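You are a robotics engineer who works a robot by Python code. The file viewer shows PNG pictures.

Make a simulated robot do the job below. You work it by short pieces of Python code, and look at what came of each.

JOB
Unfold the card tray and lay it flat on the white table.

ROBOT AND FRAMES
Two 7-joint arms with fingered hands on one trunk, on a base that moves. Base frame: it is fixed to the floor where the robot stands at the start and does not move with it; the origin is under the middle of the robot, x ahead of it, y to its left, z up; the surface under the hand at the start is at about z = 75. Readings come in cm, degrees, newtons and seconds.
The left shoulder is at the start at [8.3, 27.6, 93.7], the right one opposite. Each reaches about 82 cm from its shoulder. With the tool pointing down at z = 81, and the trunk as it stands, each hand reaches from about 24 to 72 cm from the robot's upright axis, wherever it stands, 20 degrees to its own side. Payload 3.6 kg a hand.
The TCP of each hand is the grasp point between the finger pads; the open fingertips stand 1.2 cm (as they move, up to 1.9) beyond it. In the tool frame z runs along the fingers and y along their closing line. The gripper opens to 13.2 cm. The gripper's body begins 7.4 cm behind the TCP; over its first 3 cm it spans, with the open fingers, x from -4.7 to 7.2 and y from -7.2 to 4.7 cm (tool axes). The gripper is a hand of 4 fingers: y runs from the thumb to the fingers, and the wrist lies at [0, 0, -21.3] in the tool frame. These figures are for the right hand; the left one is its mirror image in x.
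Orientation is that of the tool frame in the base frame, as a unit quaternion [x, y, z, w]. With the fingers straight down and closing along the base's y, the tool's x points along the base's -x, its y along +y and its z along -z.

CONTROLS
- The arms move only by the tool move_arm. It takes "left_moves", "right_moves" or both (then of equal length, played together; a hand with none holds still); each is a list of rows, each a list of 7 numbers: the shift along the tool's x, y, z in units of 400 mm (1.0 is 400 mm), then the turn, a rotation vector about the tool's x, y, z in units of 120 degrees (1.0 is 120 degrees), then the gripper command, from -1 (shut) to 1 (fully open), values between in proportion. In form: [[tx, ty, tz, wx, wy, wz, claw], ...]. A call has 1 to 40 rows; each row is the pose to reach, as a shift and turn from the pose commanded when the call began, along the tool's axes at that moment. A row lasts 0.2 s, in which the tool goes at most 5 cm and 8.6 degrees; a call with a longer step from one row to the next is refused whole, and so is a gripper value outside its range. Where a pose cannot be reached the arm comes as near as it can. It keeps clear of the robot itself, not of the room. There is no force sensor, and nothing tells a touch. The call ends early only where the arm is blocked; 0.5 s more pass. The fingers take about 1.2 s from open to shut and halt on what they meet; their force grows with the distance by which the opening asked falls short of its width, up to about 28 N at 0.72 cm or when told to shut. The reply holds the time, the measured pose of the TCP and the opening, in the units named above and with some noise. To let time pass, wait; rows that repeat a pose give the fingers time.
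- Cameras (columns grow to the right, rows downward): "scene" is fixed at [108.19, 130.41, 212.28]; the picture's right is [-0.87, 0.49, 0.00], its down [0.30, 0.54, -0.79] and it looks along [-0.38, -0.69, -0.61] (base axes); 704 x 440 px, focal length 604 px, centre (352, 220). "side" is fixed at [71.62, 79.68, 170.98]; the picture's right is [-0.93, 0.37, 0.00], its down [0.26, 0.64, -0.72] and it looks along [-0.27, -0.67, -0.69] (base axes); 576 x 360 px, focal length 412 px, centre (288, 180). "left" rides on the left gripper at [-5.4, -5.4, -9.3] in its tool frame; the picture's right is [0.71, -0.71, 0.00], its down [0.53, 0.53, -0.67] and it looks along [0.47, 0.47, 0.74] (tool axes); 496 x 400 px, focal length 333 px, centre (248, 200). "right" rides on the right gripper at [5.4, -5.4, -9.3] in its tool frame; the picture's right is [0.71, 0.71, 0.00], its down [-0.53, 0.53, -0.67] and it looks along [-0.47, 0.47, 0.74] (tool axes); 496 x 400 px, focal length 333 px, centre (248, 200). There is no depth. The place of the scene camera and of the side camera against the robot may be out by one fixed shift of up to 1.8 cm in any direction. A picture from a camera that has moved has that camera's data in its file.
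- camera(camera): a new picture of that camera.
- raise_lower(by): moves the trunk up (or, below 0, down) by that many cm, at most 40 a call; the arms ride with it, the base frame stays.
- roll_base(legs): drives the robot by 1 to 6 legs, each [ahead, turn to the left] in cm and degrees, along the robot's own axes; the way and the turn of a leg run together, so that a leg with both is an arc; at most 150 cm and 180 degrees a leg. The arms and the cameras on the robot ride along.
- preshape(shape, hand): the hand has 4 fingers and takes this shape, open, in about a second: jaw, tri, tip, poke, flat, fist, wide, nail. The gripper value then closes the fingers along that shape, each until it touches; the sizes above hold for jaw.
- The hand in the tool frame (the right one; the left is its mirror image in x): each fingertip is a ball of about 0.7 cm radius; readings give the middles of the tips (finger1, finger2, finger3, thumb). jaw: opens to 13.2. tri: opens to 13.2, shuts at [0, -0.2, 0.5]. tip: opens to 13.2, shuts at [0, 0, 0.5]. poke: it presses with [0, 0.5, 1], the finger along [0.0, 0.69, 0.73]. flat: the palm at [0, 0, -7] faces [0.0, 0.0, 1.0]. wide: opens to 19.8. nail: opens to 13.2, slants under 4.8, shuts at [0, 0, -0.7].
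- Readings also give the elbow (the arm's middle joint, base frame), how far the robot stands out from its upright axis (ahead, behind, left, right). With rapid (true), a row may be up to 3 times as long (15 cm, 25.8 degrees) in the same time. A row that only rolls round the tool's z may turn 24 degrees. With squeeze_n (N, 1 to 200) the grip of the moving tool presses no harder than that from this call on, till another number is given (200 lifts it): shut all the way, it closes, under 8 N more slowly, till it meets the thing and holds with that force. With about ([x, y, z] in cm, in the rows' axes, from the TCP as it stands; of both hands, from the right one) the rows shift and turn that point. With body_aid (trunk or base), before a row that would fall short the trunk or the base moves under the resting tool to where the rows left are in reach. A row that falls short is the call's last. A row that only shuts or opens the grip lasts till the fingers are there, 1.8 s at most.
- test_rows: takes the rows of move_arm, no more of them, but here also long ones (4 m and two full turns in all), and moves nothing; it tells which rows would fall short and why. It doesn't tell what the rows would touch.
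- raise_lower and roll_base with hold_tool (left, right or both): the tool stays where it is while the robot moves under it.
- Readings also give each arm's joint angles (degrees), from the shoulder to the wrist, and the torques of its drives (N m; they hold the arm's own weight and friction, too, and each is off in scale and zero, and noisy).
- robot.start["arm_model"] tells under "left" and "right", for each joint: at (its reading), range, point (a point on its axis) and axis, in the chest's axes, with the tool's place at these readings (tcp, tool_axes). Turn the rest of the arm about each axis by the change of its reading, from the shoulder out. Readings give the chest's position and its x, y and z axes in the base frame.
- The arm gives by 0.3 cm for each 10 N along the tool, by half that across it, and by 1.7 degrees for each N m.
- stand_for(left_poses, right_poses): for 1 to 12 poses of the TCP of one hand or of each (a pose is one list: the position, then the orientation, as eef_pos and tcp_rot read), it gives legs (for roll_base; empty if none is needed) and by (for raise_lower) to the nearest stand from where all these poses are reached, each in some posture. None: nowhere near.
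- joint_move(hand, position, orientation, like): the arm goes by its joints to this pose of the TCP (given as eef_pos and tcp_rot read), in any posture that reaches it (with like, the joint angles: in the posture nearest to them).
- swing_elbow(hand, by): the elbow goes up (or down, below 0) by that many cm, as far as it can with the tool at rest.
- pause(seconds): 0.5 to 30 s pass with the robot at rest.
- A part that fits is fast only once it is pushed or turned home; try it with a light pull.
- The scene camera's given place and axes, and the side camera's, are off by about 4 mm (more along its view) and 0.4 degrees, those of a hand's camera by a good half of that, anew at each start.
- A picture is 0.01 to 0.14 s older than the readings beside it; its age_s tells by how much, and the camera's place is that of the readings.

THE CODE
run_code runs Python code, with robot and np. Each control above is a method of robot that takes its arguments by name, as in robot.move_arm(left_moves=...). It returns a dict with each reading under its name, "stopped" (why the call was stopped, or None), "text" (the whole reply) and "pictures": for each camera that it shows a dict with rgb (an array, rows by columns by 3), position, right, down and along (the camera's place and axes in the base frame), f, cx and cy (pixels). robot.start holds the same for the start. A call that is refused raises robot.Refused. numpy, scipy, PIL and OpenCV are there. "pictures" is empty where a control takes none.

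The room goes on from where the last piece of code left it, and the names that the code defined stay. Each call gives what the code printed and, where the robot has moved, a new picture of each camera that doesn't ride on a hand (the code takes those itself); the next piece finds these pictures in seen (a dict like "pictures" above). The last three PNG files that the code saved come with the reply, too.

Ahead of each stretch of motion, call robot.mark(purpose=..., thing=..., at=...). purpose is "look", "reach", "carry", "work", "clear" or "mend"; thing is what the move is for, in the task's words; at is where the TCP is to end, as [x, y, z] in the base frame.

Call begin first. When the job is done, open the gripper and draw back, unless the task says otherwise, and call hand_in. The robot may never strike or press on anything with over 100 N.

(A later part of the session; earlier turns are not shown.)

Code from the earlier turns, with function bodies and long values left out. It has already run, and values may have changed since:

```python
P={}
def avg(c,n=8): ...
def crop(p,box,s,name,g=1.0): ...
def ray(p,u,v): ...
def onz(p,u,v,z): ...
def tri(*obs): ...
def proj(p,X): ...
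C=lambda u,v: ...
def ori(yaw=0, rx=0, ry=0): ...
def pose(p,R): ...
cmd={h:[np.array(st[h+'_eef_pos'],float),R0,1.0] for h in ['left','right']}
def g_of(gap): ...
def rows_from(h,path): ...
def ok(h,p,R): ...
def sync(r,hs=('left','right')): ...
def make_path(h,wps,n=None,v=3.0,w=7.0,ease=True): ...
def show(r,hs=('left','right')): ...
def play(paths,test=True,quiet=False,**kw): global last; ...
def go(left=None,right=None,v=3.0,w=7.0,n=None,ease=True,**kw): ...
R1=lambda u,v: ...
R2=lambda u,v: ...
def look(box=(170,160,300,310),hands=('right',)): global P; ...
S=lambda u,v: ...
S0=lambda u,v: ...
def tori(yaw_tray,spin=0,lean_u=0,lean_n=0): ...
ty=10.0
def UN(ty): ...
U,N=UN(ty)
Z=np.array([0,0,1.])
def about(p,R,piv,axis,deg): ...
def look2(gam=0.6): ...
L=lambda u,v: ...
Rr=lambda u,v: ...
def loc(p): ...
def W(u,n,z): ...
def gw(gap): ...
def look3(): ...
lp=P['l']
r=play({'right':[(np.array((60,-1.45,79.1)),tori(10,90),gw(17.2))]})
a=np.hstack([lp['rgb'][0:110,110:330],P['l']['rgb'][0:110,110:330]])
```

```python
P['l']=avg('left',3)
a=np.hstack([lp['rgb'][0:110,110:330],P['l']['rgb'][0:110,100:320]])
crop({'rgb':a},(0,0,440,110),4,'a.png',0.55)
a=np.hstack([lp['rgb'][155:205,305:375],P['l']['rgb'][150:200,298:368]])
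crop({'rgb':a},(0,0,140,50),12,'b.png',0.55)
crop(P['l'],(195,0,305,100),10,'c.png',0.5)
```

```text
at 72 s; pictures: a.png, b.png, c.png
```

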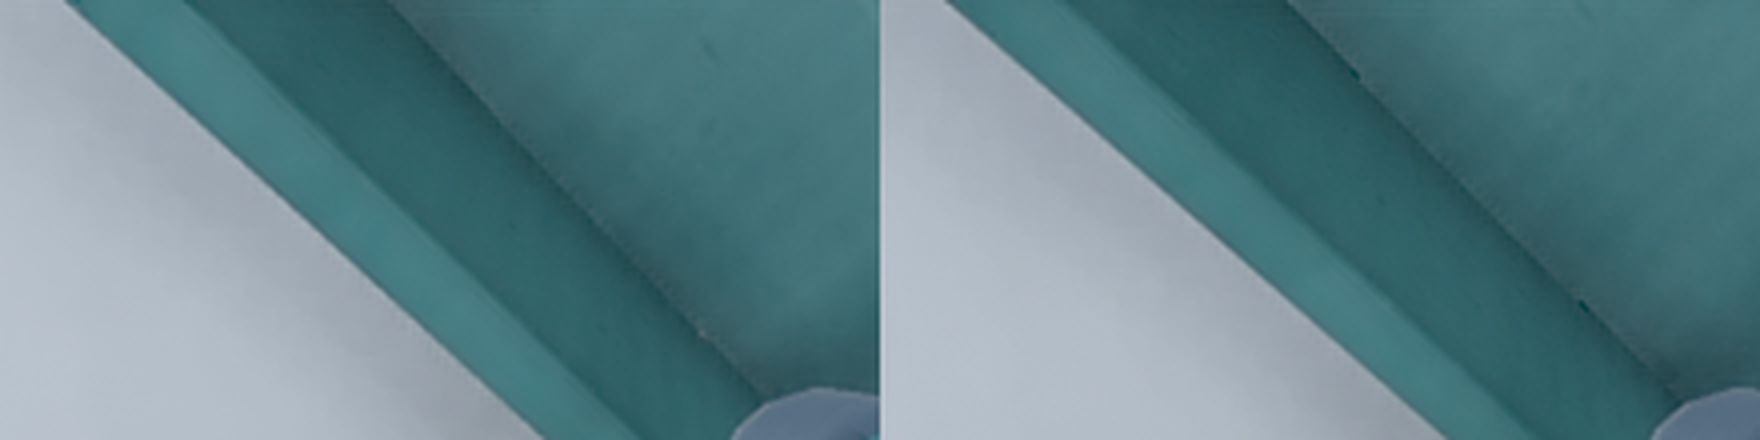

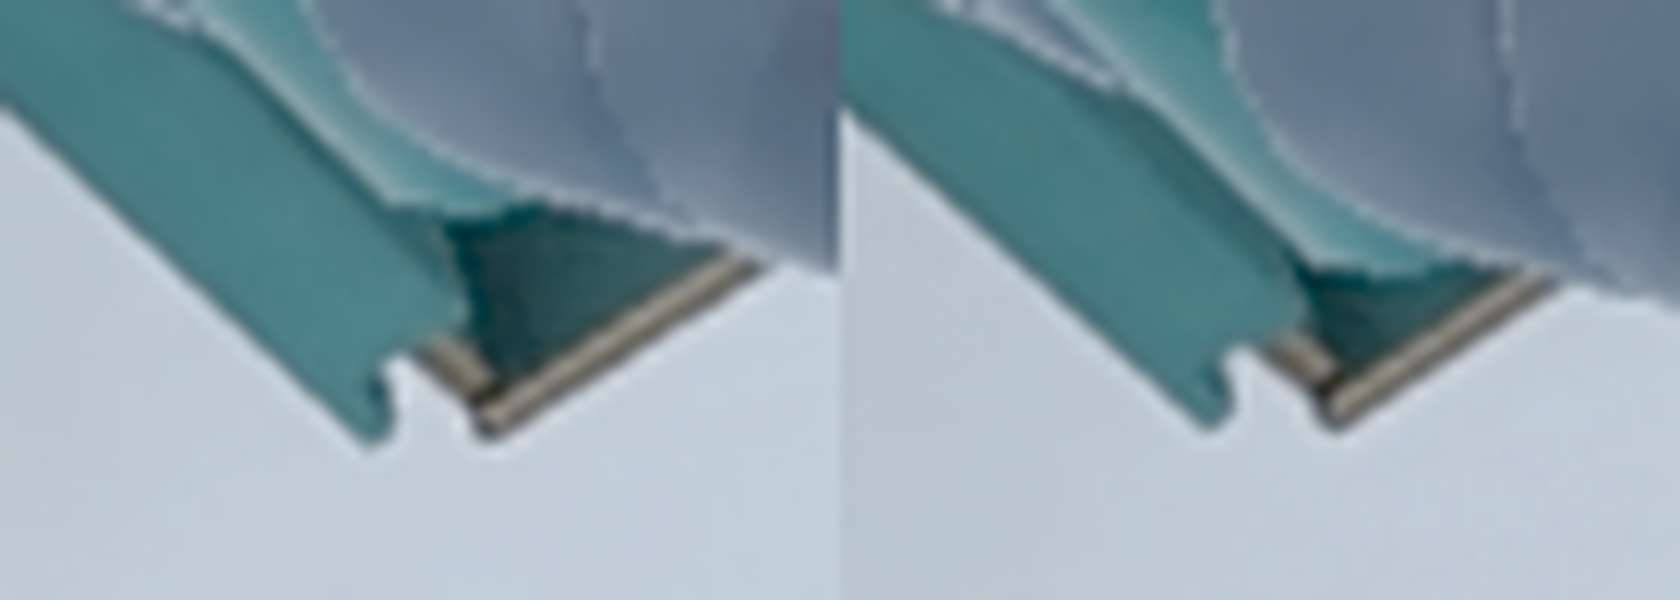

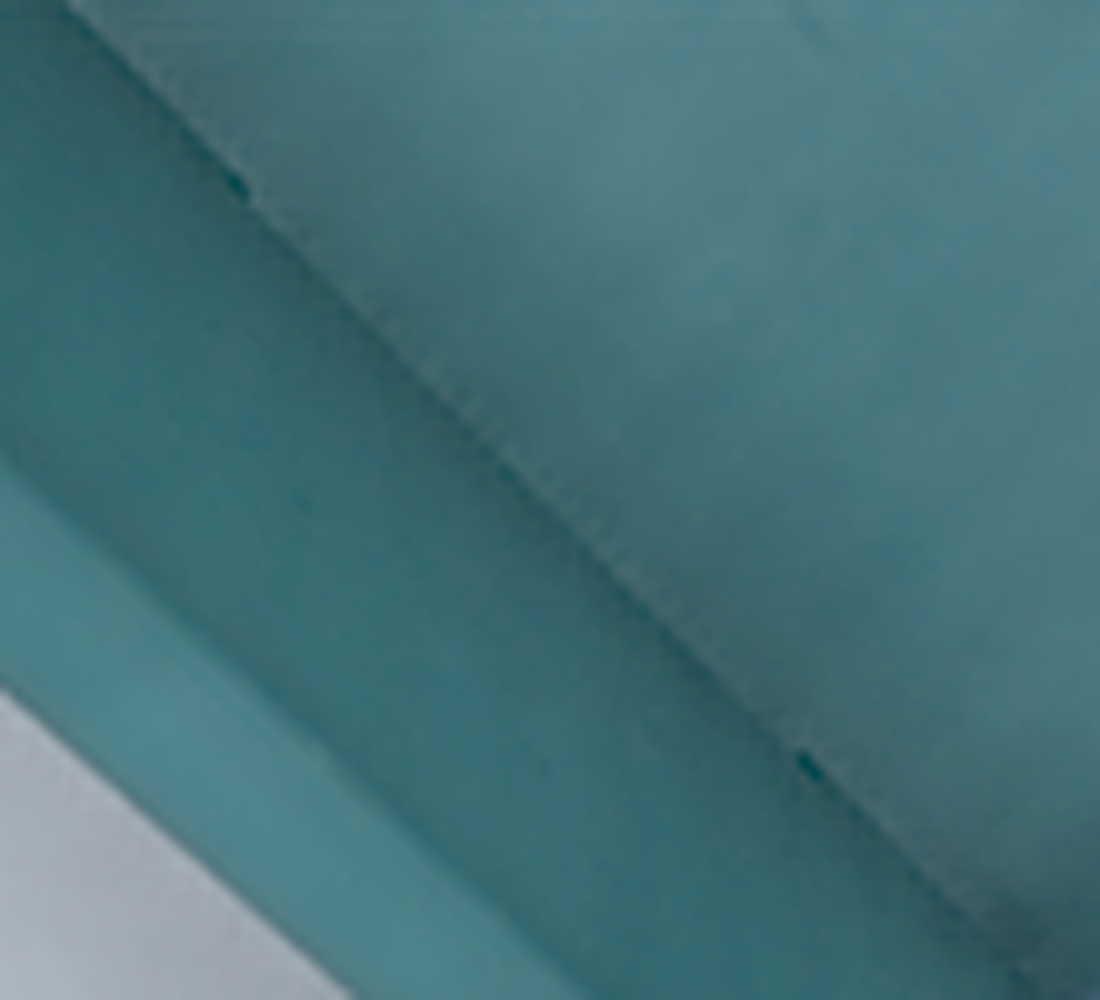

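```python
robot.mark(purpose='reach',thing='card tray floor',at=W(-23,0.8,77.7).round(1).tolist())
r=play({'right':[(np.array((60.3,-1.45,79.4)),tori(10,90),gw(9.0))]},quiet=True)
r=go(right=[(W(-21.5,0.8,79.2),tori(10,52,18),gw(9)),(W(-23,0.8,77.7),tori(10,45,22),gw(9))],v=1.5,w=6.5)
r=robot.preshape(shape='jaw',hand='left'); cmd['left'][2]=1.0
look3()
```

```text
right pos [61.48 -6.46 78.03] err [-0.05 -0.15  0.33] rot err [-0.1 -0.2 -0.3] gap 8.93
   tips [[58.44, -10.15, 76.2], [57.36, -3.57, 78.84], [64.38, -2.37, 78.84], [65.69, -8.99, 76.25]]
   q [98.7, 44.9, -72.7, 83.3, -70.4, 75.1, 92.8] tau [14.67, 4.4, 4.83, -1.01, 0.04, -0.15, 0.0] elbow [45.37, -37.67, 96.83]
t 76.4 stopped: None
at 77 s; pictures: scene, side, a.png, b.png, c.png
```

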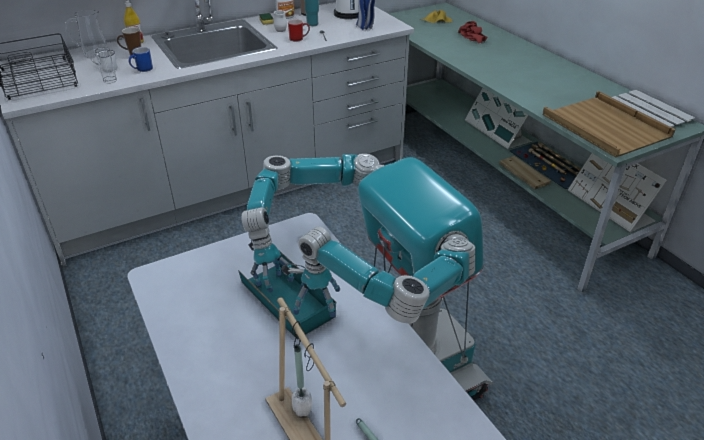

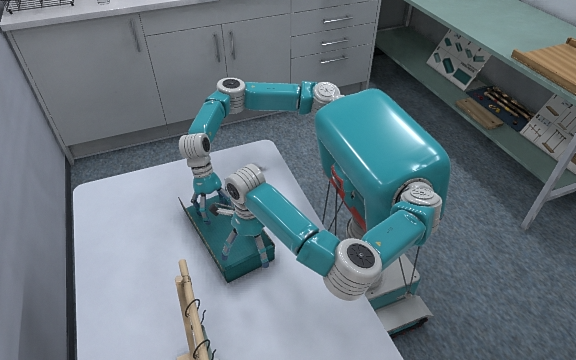

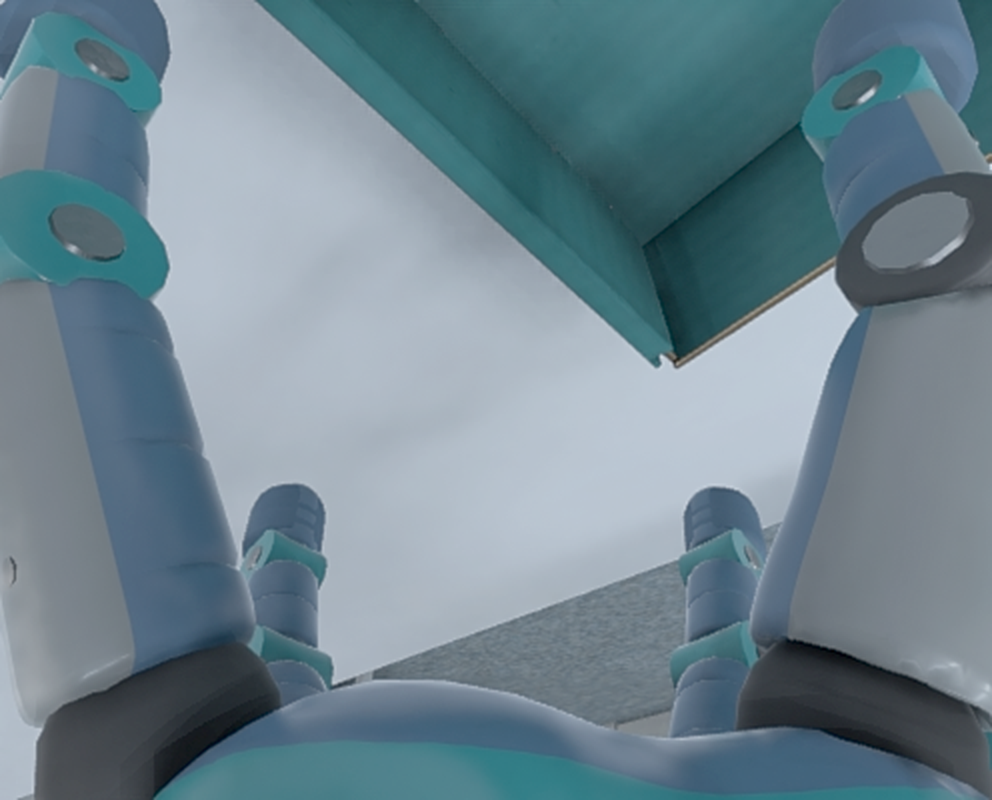

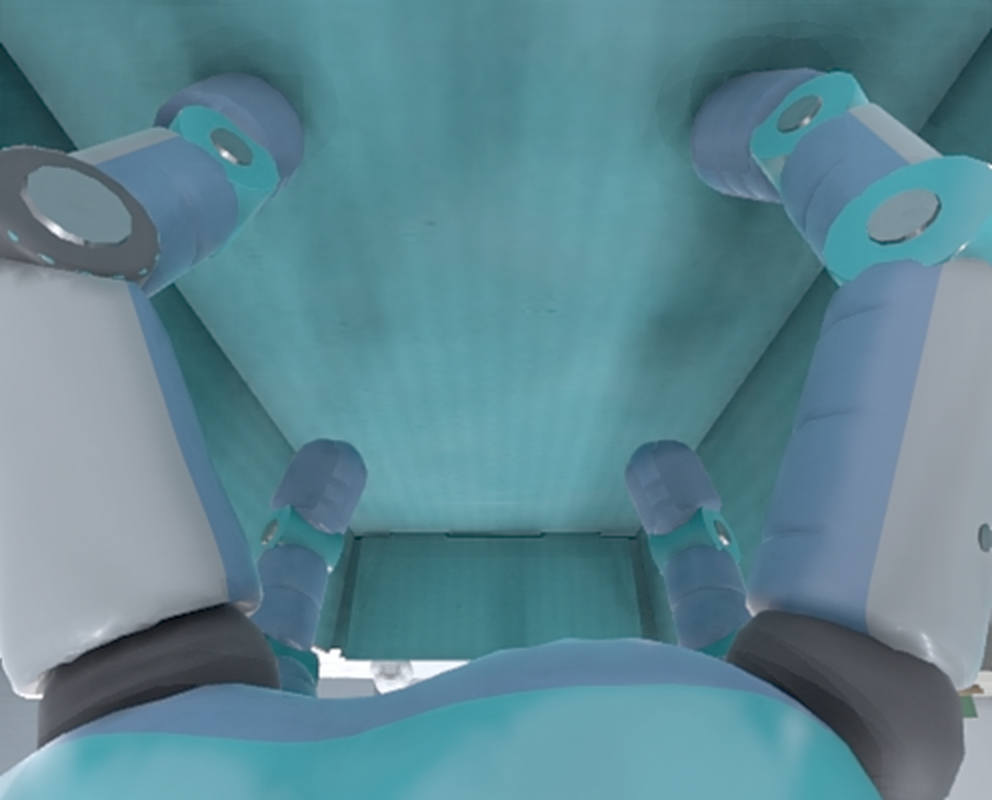

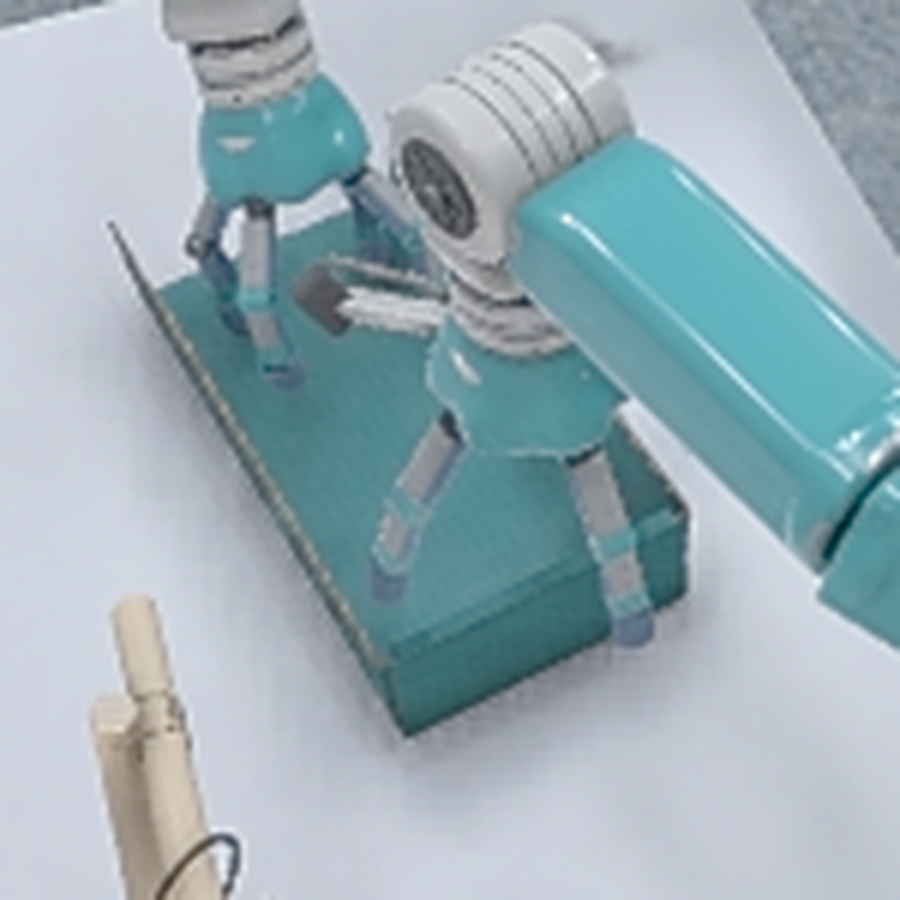

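```python
P['l']=avg('left',12); P['r']=avg('right',16)
crop(P['r'],(155,250,345,340),9,'a.png',0.55)
crop(P['l'],(195,0,355,195),6,'b.png',0.5)
crop(P['l'],(300,150,360,195),16,'c.png',0.5)
```

```text
at 77 s; pictures: a.png, b.png, c.png
```

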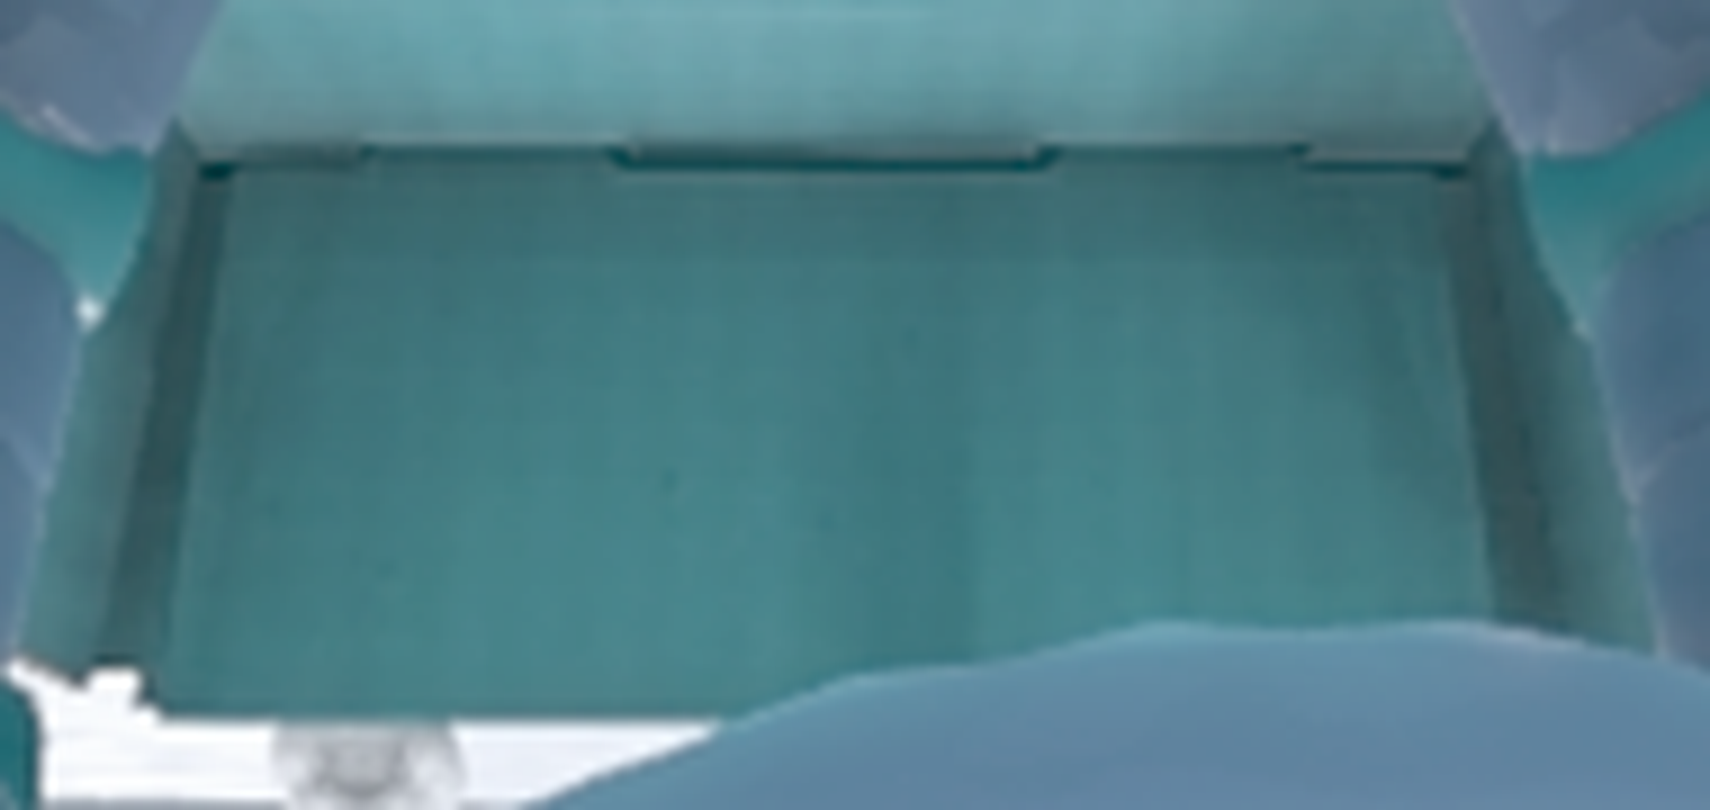

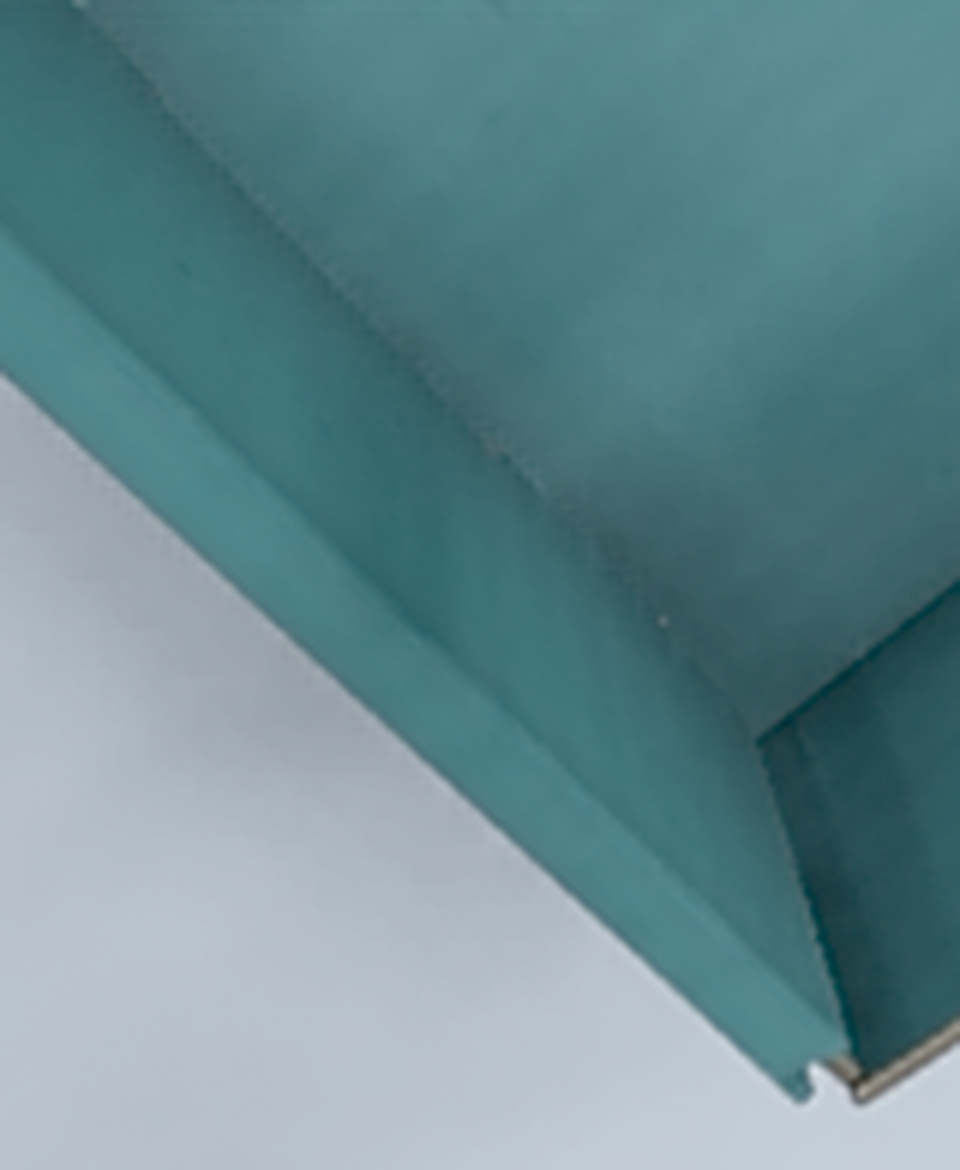

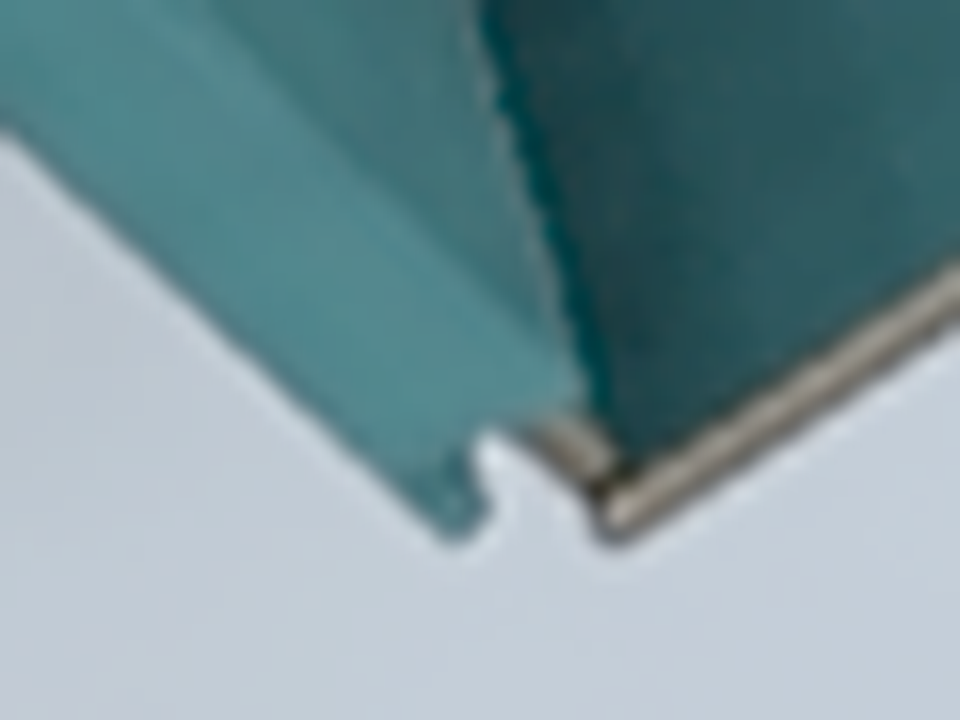

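```python
L=lambda u,v:(P['l'],u/2,v/2); Rr=lambda u,v:(P['r'],u/2,v/2)
a,b=onz(*L(255,0),80.9),onz(*L(657,368),80.9)
print('outer top',loc(a),loc(b),'foot',[loc(onz(*L(*uv),75.2)).tolist() for uv in [(415,0),(642,246)]])
print('R foot',[loc(onz(*Rr(*uv),75.2)).tolist() for uv in [(391,532),(448,532),(543,532),(601,532)]])
Oc=W((loc(a)[0]+loc(b)[0])/2,loc(b)[1]+7.2,0); print(Oc); O=Oc
pg=W(-0.42-0.17,0,80.0); Rg=tori(ty,-45,25)
robot.mark(purpose='reach',thing='card tray end wall',at=pg.round(1).tolist())
r=go(left=[(pg+3.5*Z-0.3*U,tori(ty,-40,22),g_of(5.5)),(pg,Rg,g_of(4.5))],v=1.5,w=6.5)
robot.mark(purpose='work',thing='card tray inner flap',at=pg.round(1).tolist())
r=play({'left':[(pg,Rg,-1.0)]}); print(r['left_fingertips'])
look3(); crop(P['r'],(155,250,345,340),8,'b.png',0.55)
```

```text
outer top [-0.23  6.59 80.9 ] [-0.34 -6.73 80.9 ] foot [[-1.3, 4.0, 75.2], [-1.21, -6.43, 75.2]]
R foot [[-0.98, 6.13, 75.2], [-0.98, 3.3, 75.2], [-0.98, -1.4, 75.2], [-0.97, -4.27, 75.2]]
[57.26234937 16.00094443  0.        ]
left pos [57.37 15.42 80.08] err [0.01 0.   0.08] rot err [-0.1  0.3  0. ] gap 4.39
   tips [[59.59, 14.21, 78.74], [59.06, 17.85, 80.48], [55.07, 17.01, 80.48], [55.59, 13.48, 78.81]]
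   q [117.3, 38.5, -94.2, 85.8, -73.3, 102.0, -58.1] tau [15.08, 4.24, 5.77, -1.51, 0.01, 0.18, 0.0] elbow [45.23, 31.61, 104.81]
t 80.2 stopped: None
left pos [57.34 15.33 80.28] err [-0.02 -0.09  0.28] rot err [-0.5 -0.  -0.3] gap 1.76
   tips [[58.49, 14.76, 79.46], [58.15, 16.68, 80.24], [56.1, 16.32, 80.38], [56.59, 14.58, 79.54]]
   q [117.3, 38.7, -94.0, 85.9, -73.3, 101.7, -58.1] tau [14.62, 4.88, 5.1, -1.38, -0.08, 0.81, 0.03] elbow [45.15, 31.63, 104.6]
t 81.7 stopped: None
[[-1.46, 0.01, 0.43], [0.03, 1.48, 0.53], [1.54, 0.05, 0.4], [0.0, -1.22, 0.42]]
at 82 s; pictures: scene, side, a.png, c.png, b.png
```

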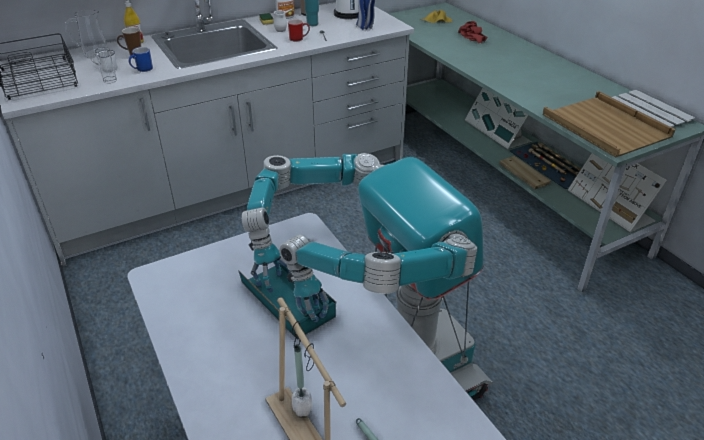

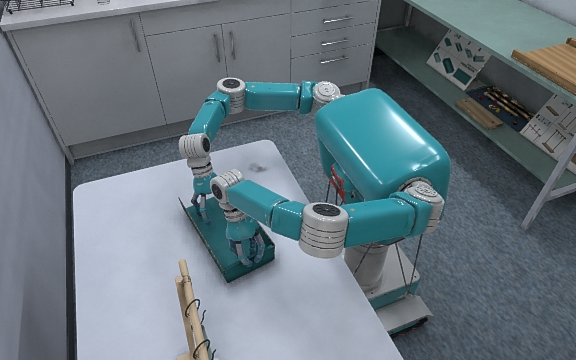

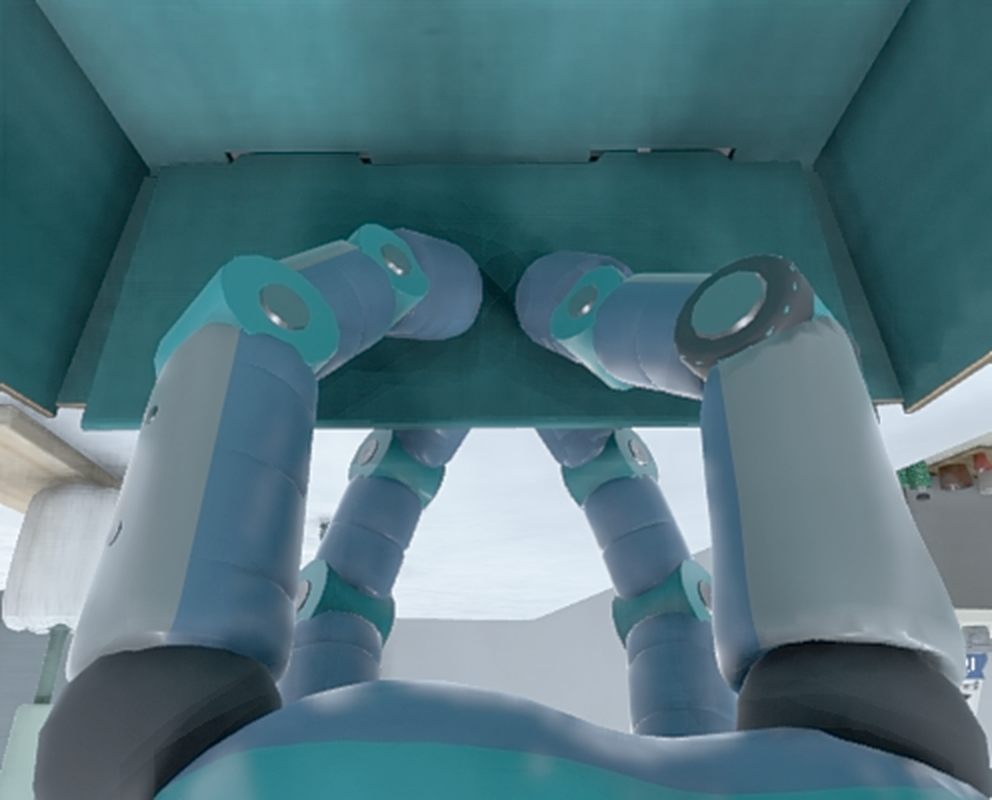

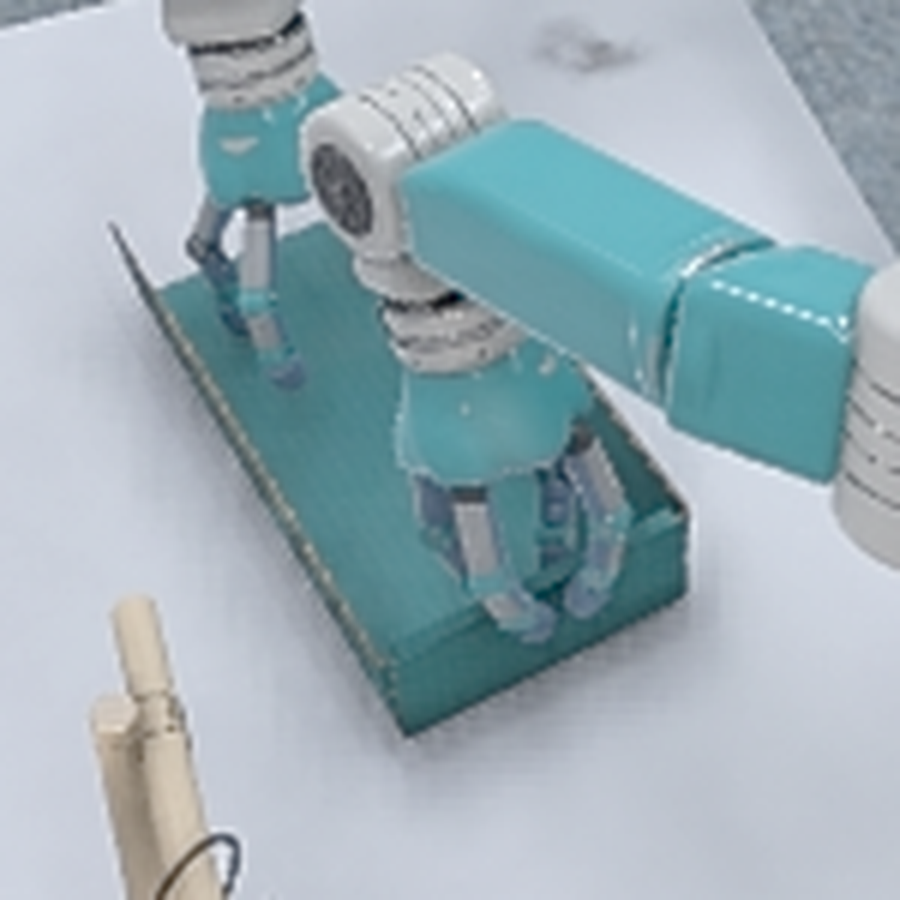

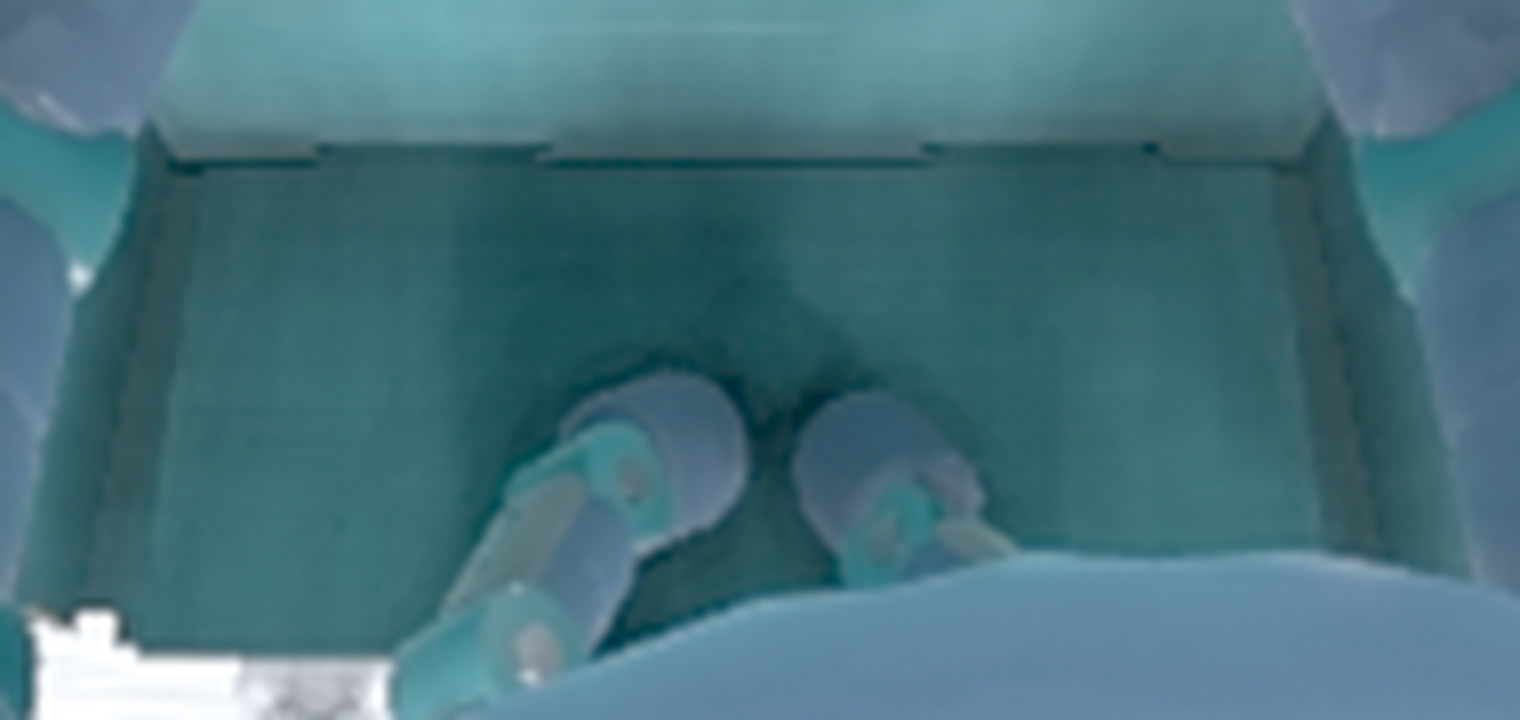

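```python
P['l']=P['l_sh']=avg('left',12)
crop(P['l'],(65,60,200,100),12,'a.png',0.5)
crop(P['l'],(285,60,420,100),12,'b.png',0.5)
crop(P['l'],(0,170,90,230),12,'c.png',0.5)
print(P['l']['position'],loc(P['l']['position']))
```

```text
[59.11  4.66 85.5 ] [-11.49  -0.15  85.5 ]
at 82 s; pictures: a.png, b.png, c.png
```

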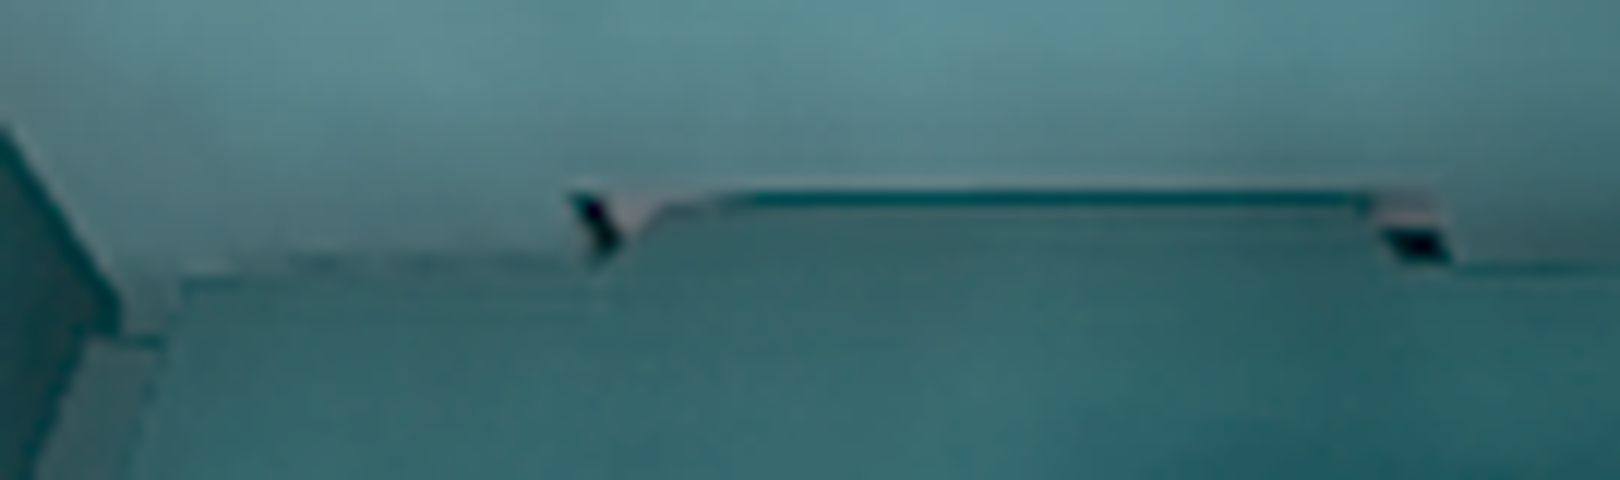

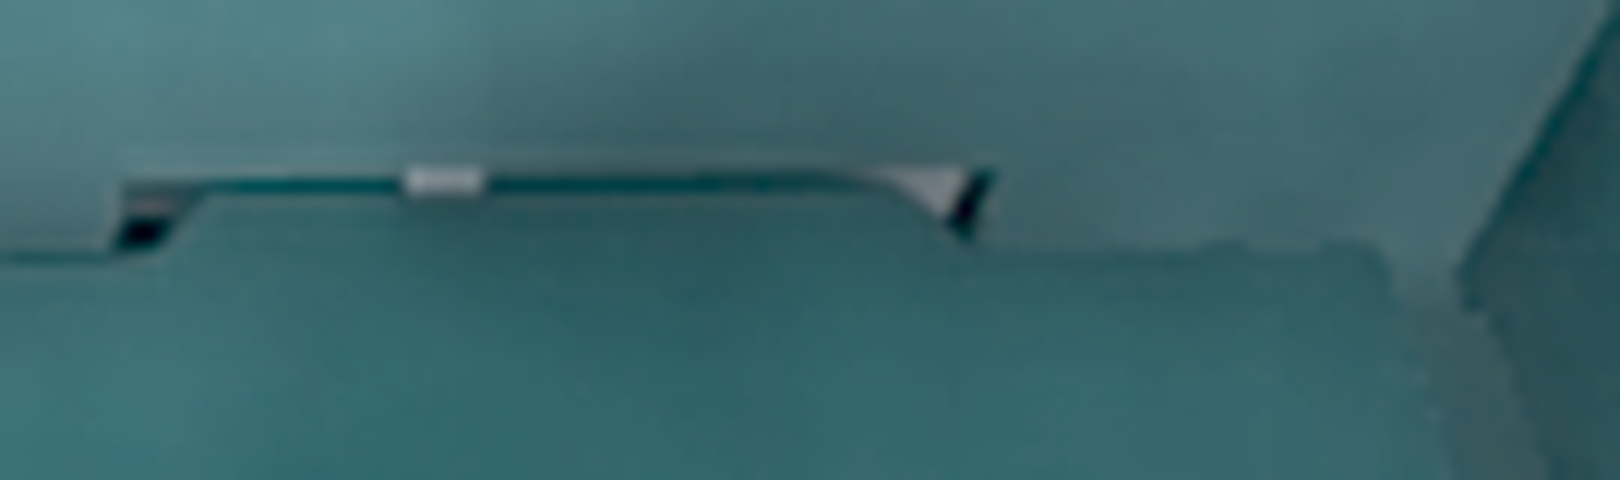

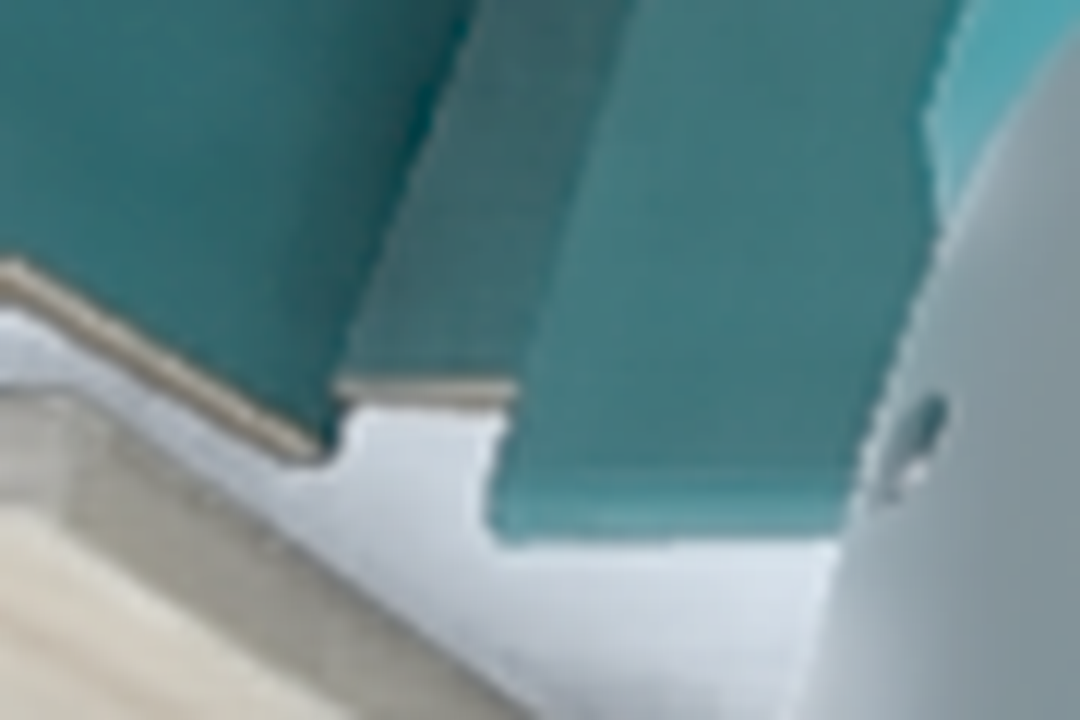

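```python
pg=W(-0.84,0,81.2); Rg=tori(ty,-45,35)
robot.mark(purpose='work',thing='card tray inner flap',at=pg.round(1).tolist())
p0,Rl,_=cmd['left']
path=[(p0,Rl,g_of(3.6))]; r=play({'left':path},quiet=True)
r=go(left=[(pg,Rg,g_of(3.6))],n=4,quiet=True)
r=play({'left':[(pg,Rg,-1.0)]}); print(r['left_fingertips'])
look3(); crop(P['r'],(155,250,345,340),8,'b.png',0.55)
```

```text
left pos [57.23 15.15 81.42] err [-0.18 -0.02  0.22] rot err [-0.1  0.   0. ] gap 1.5
   tips [[58.35, 14.75, 80.41], [57.93, 16.25, 81.53], [56.09, 16.09, 81.52], [56.48, 14.6, 80.5]]
   q [123.3, 30.8, -104.1, 79.0, -68.6, 105.0, -61.1] tau [14.46, 5.42, 4.01, -2.14, -0.14, 0.41, -0.01] elbow [44.77, 27.15, 107.14]
t 85.7 stopped: None
[[-1.48, -0.02, 0.49], [-0.02, 1.22, 0.46], [1.37, 0.02, 0.56], [-0.02, -1.2, 0.52]]
at 86 s; pictures: scene, side, a.png, c.png, b.png
```

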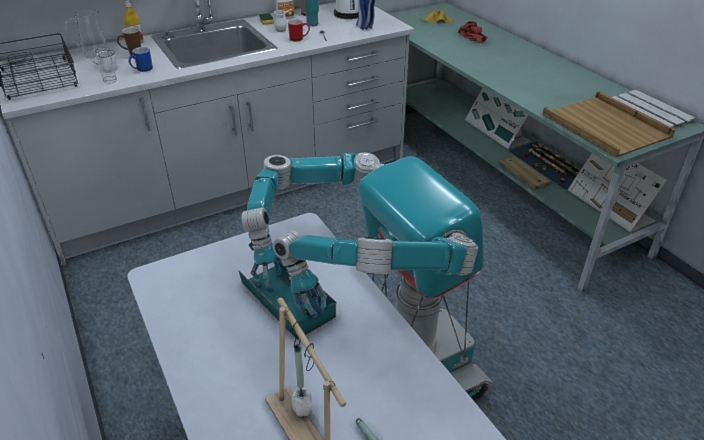

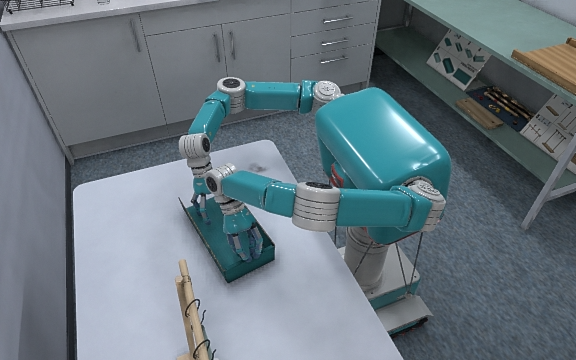

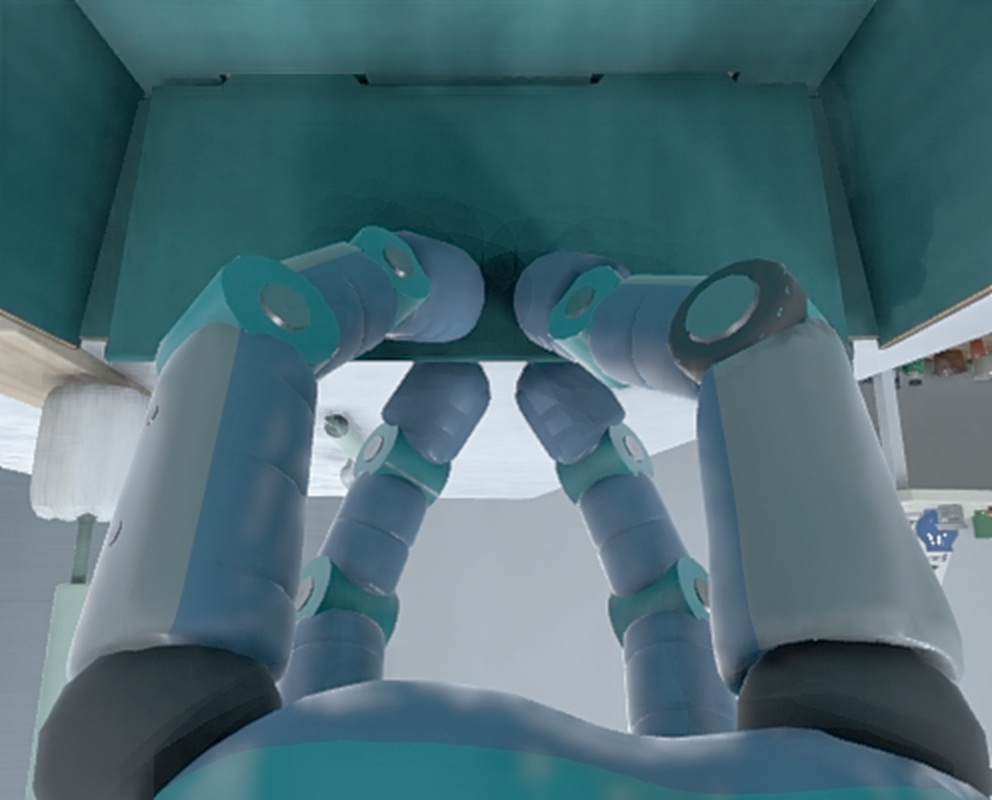

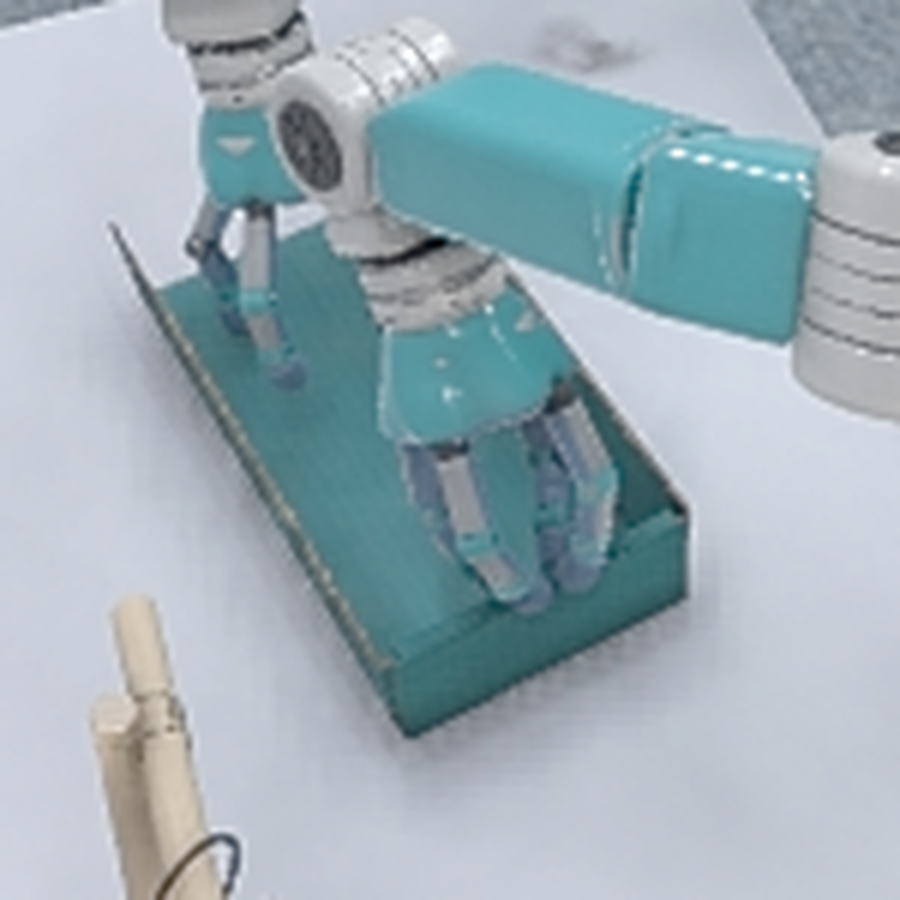

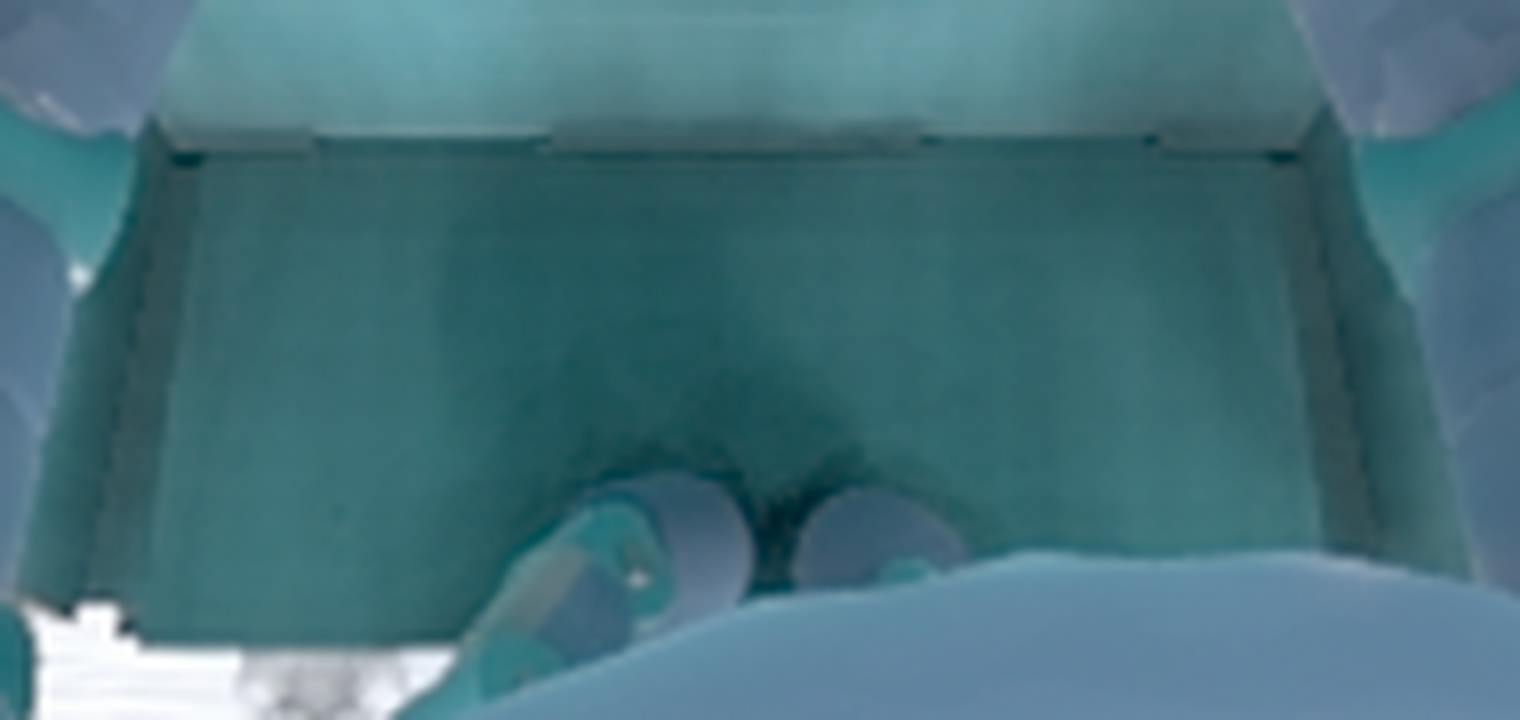

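```python
P['l']=P['l_sh2']=avg('left',16)
crop(P['l'],(65,25,200,60),12,'a.png',0.5)
crop(P['l'],(285,25,420,60),12,'b.png',0.5)
crop(P['l'],(0,140,90,200),12,'c.png',0.5)
print(P['l']['position'],loc(P['l']['position']),np.degrees(np.arccos(-P['l']['along'][2])))
```

```text
[59.36  3.71 84.73] [-1.247e+01 -7.000e-02  8.473e+01] 76.87360348704962
at 86 s; pictures: a.png, b.png, c.png
```

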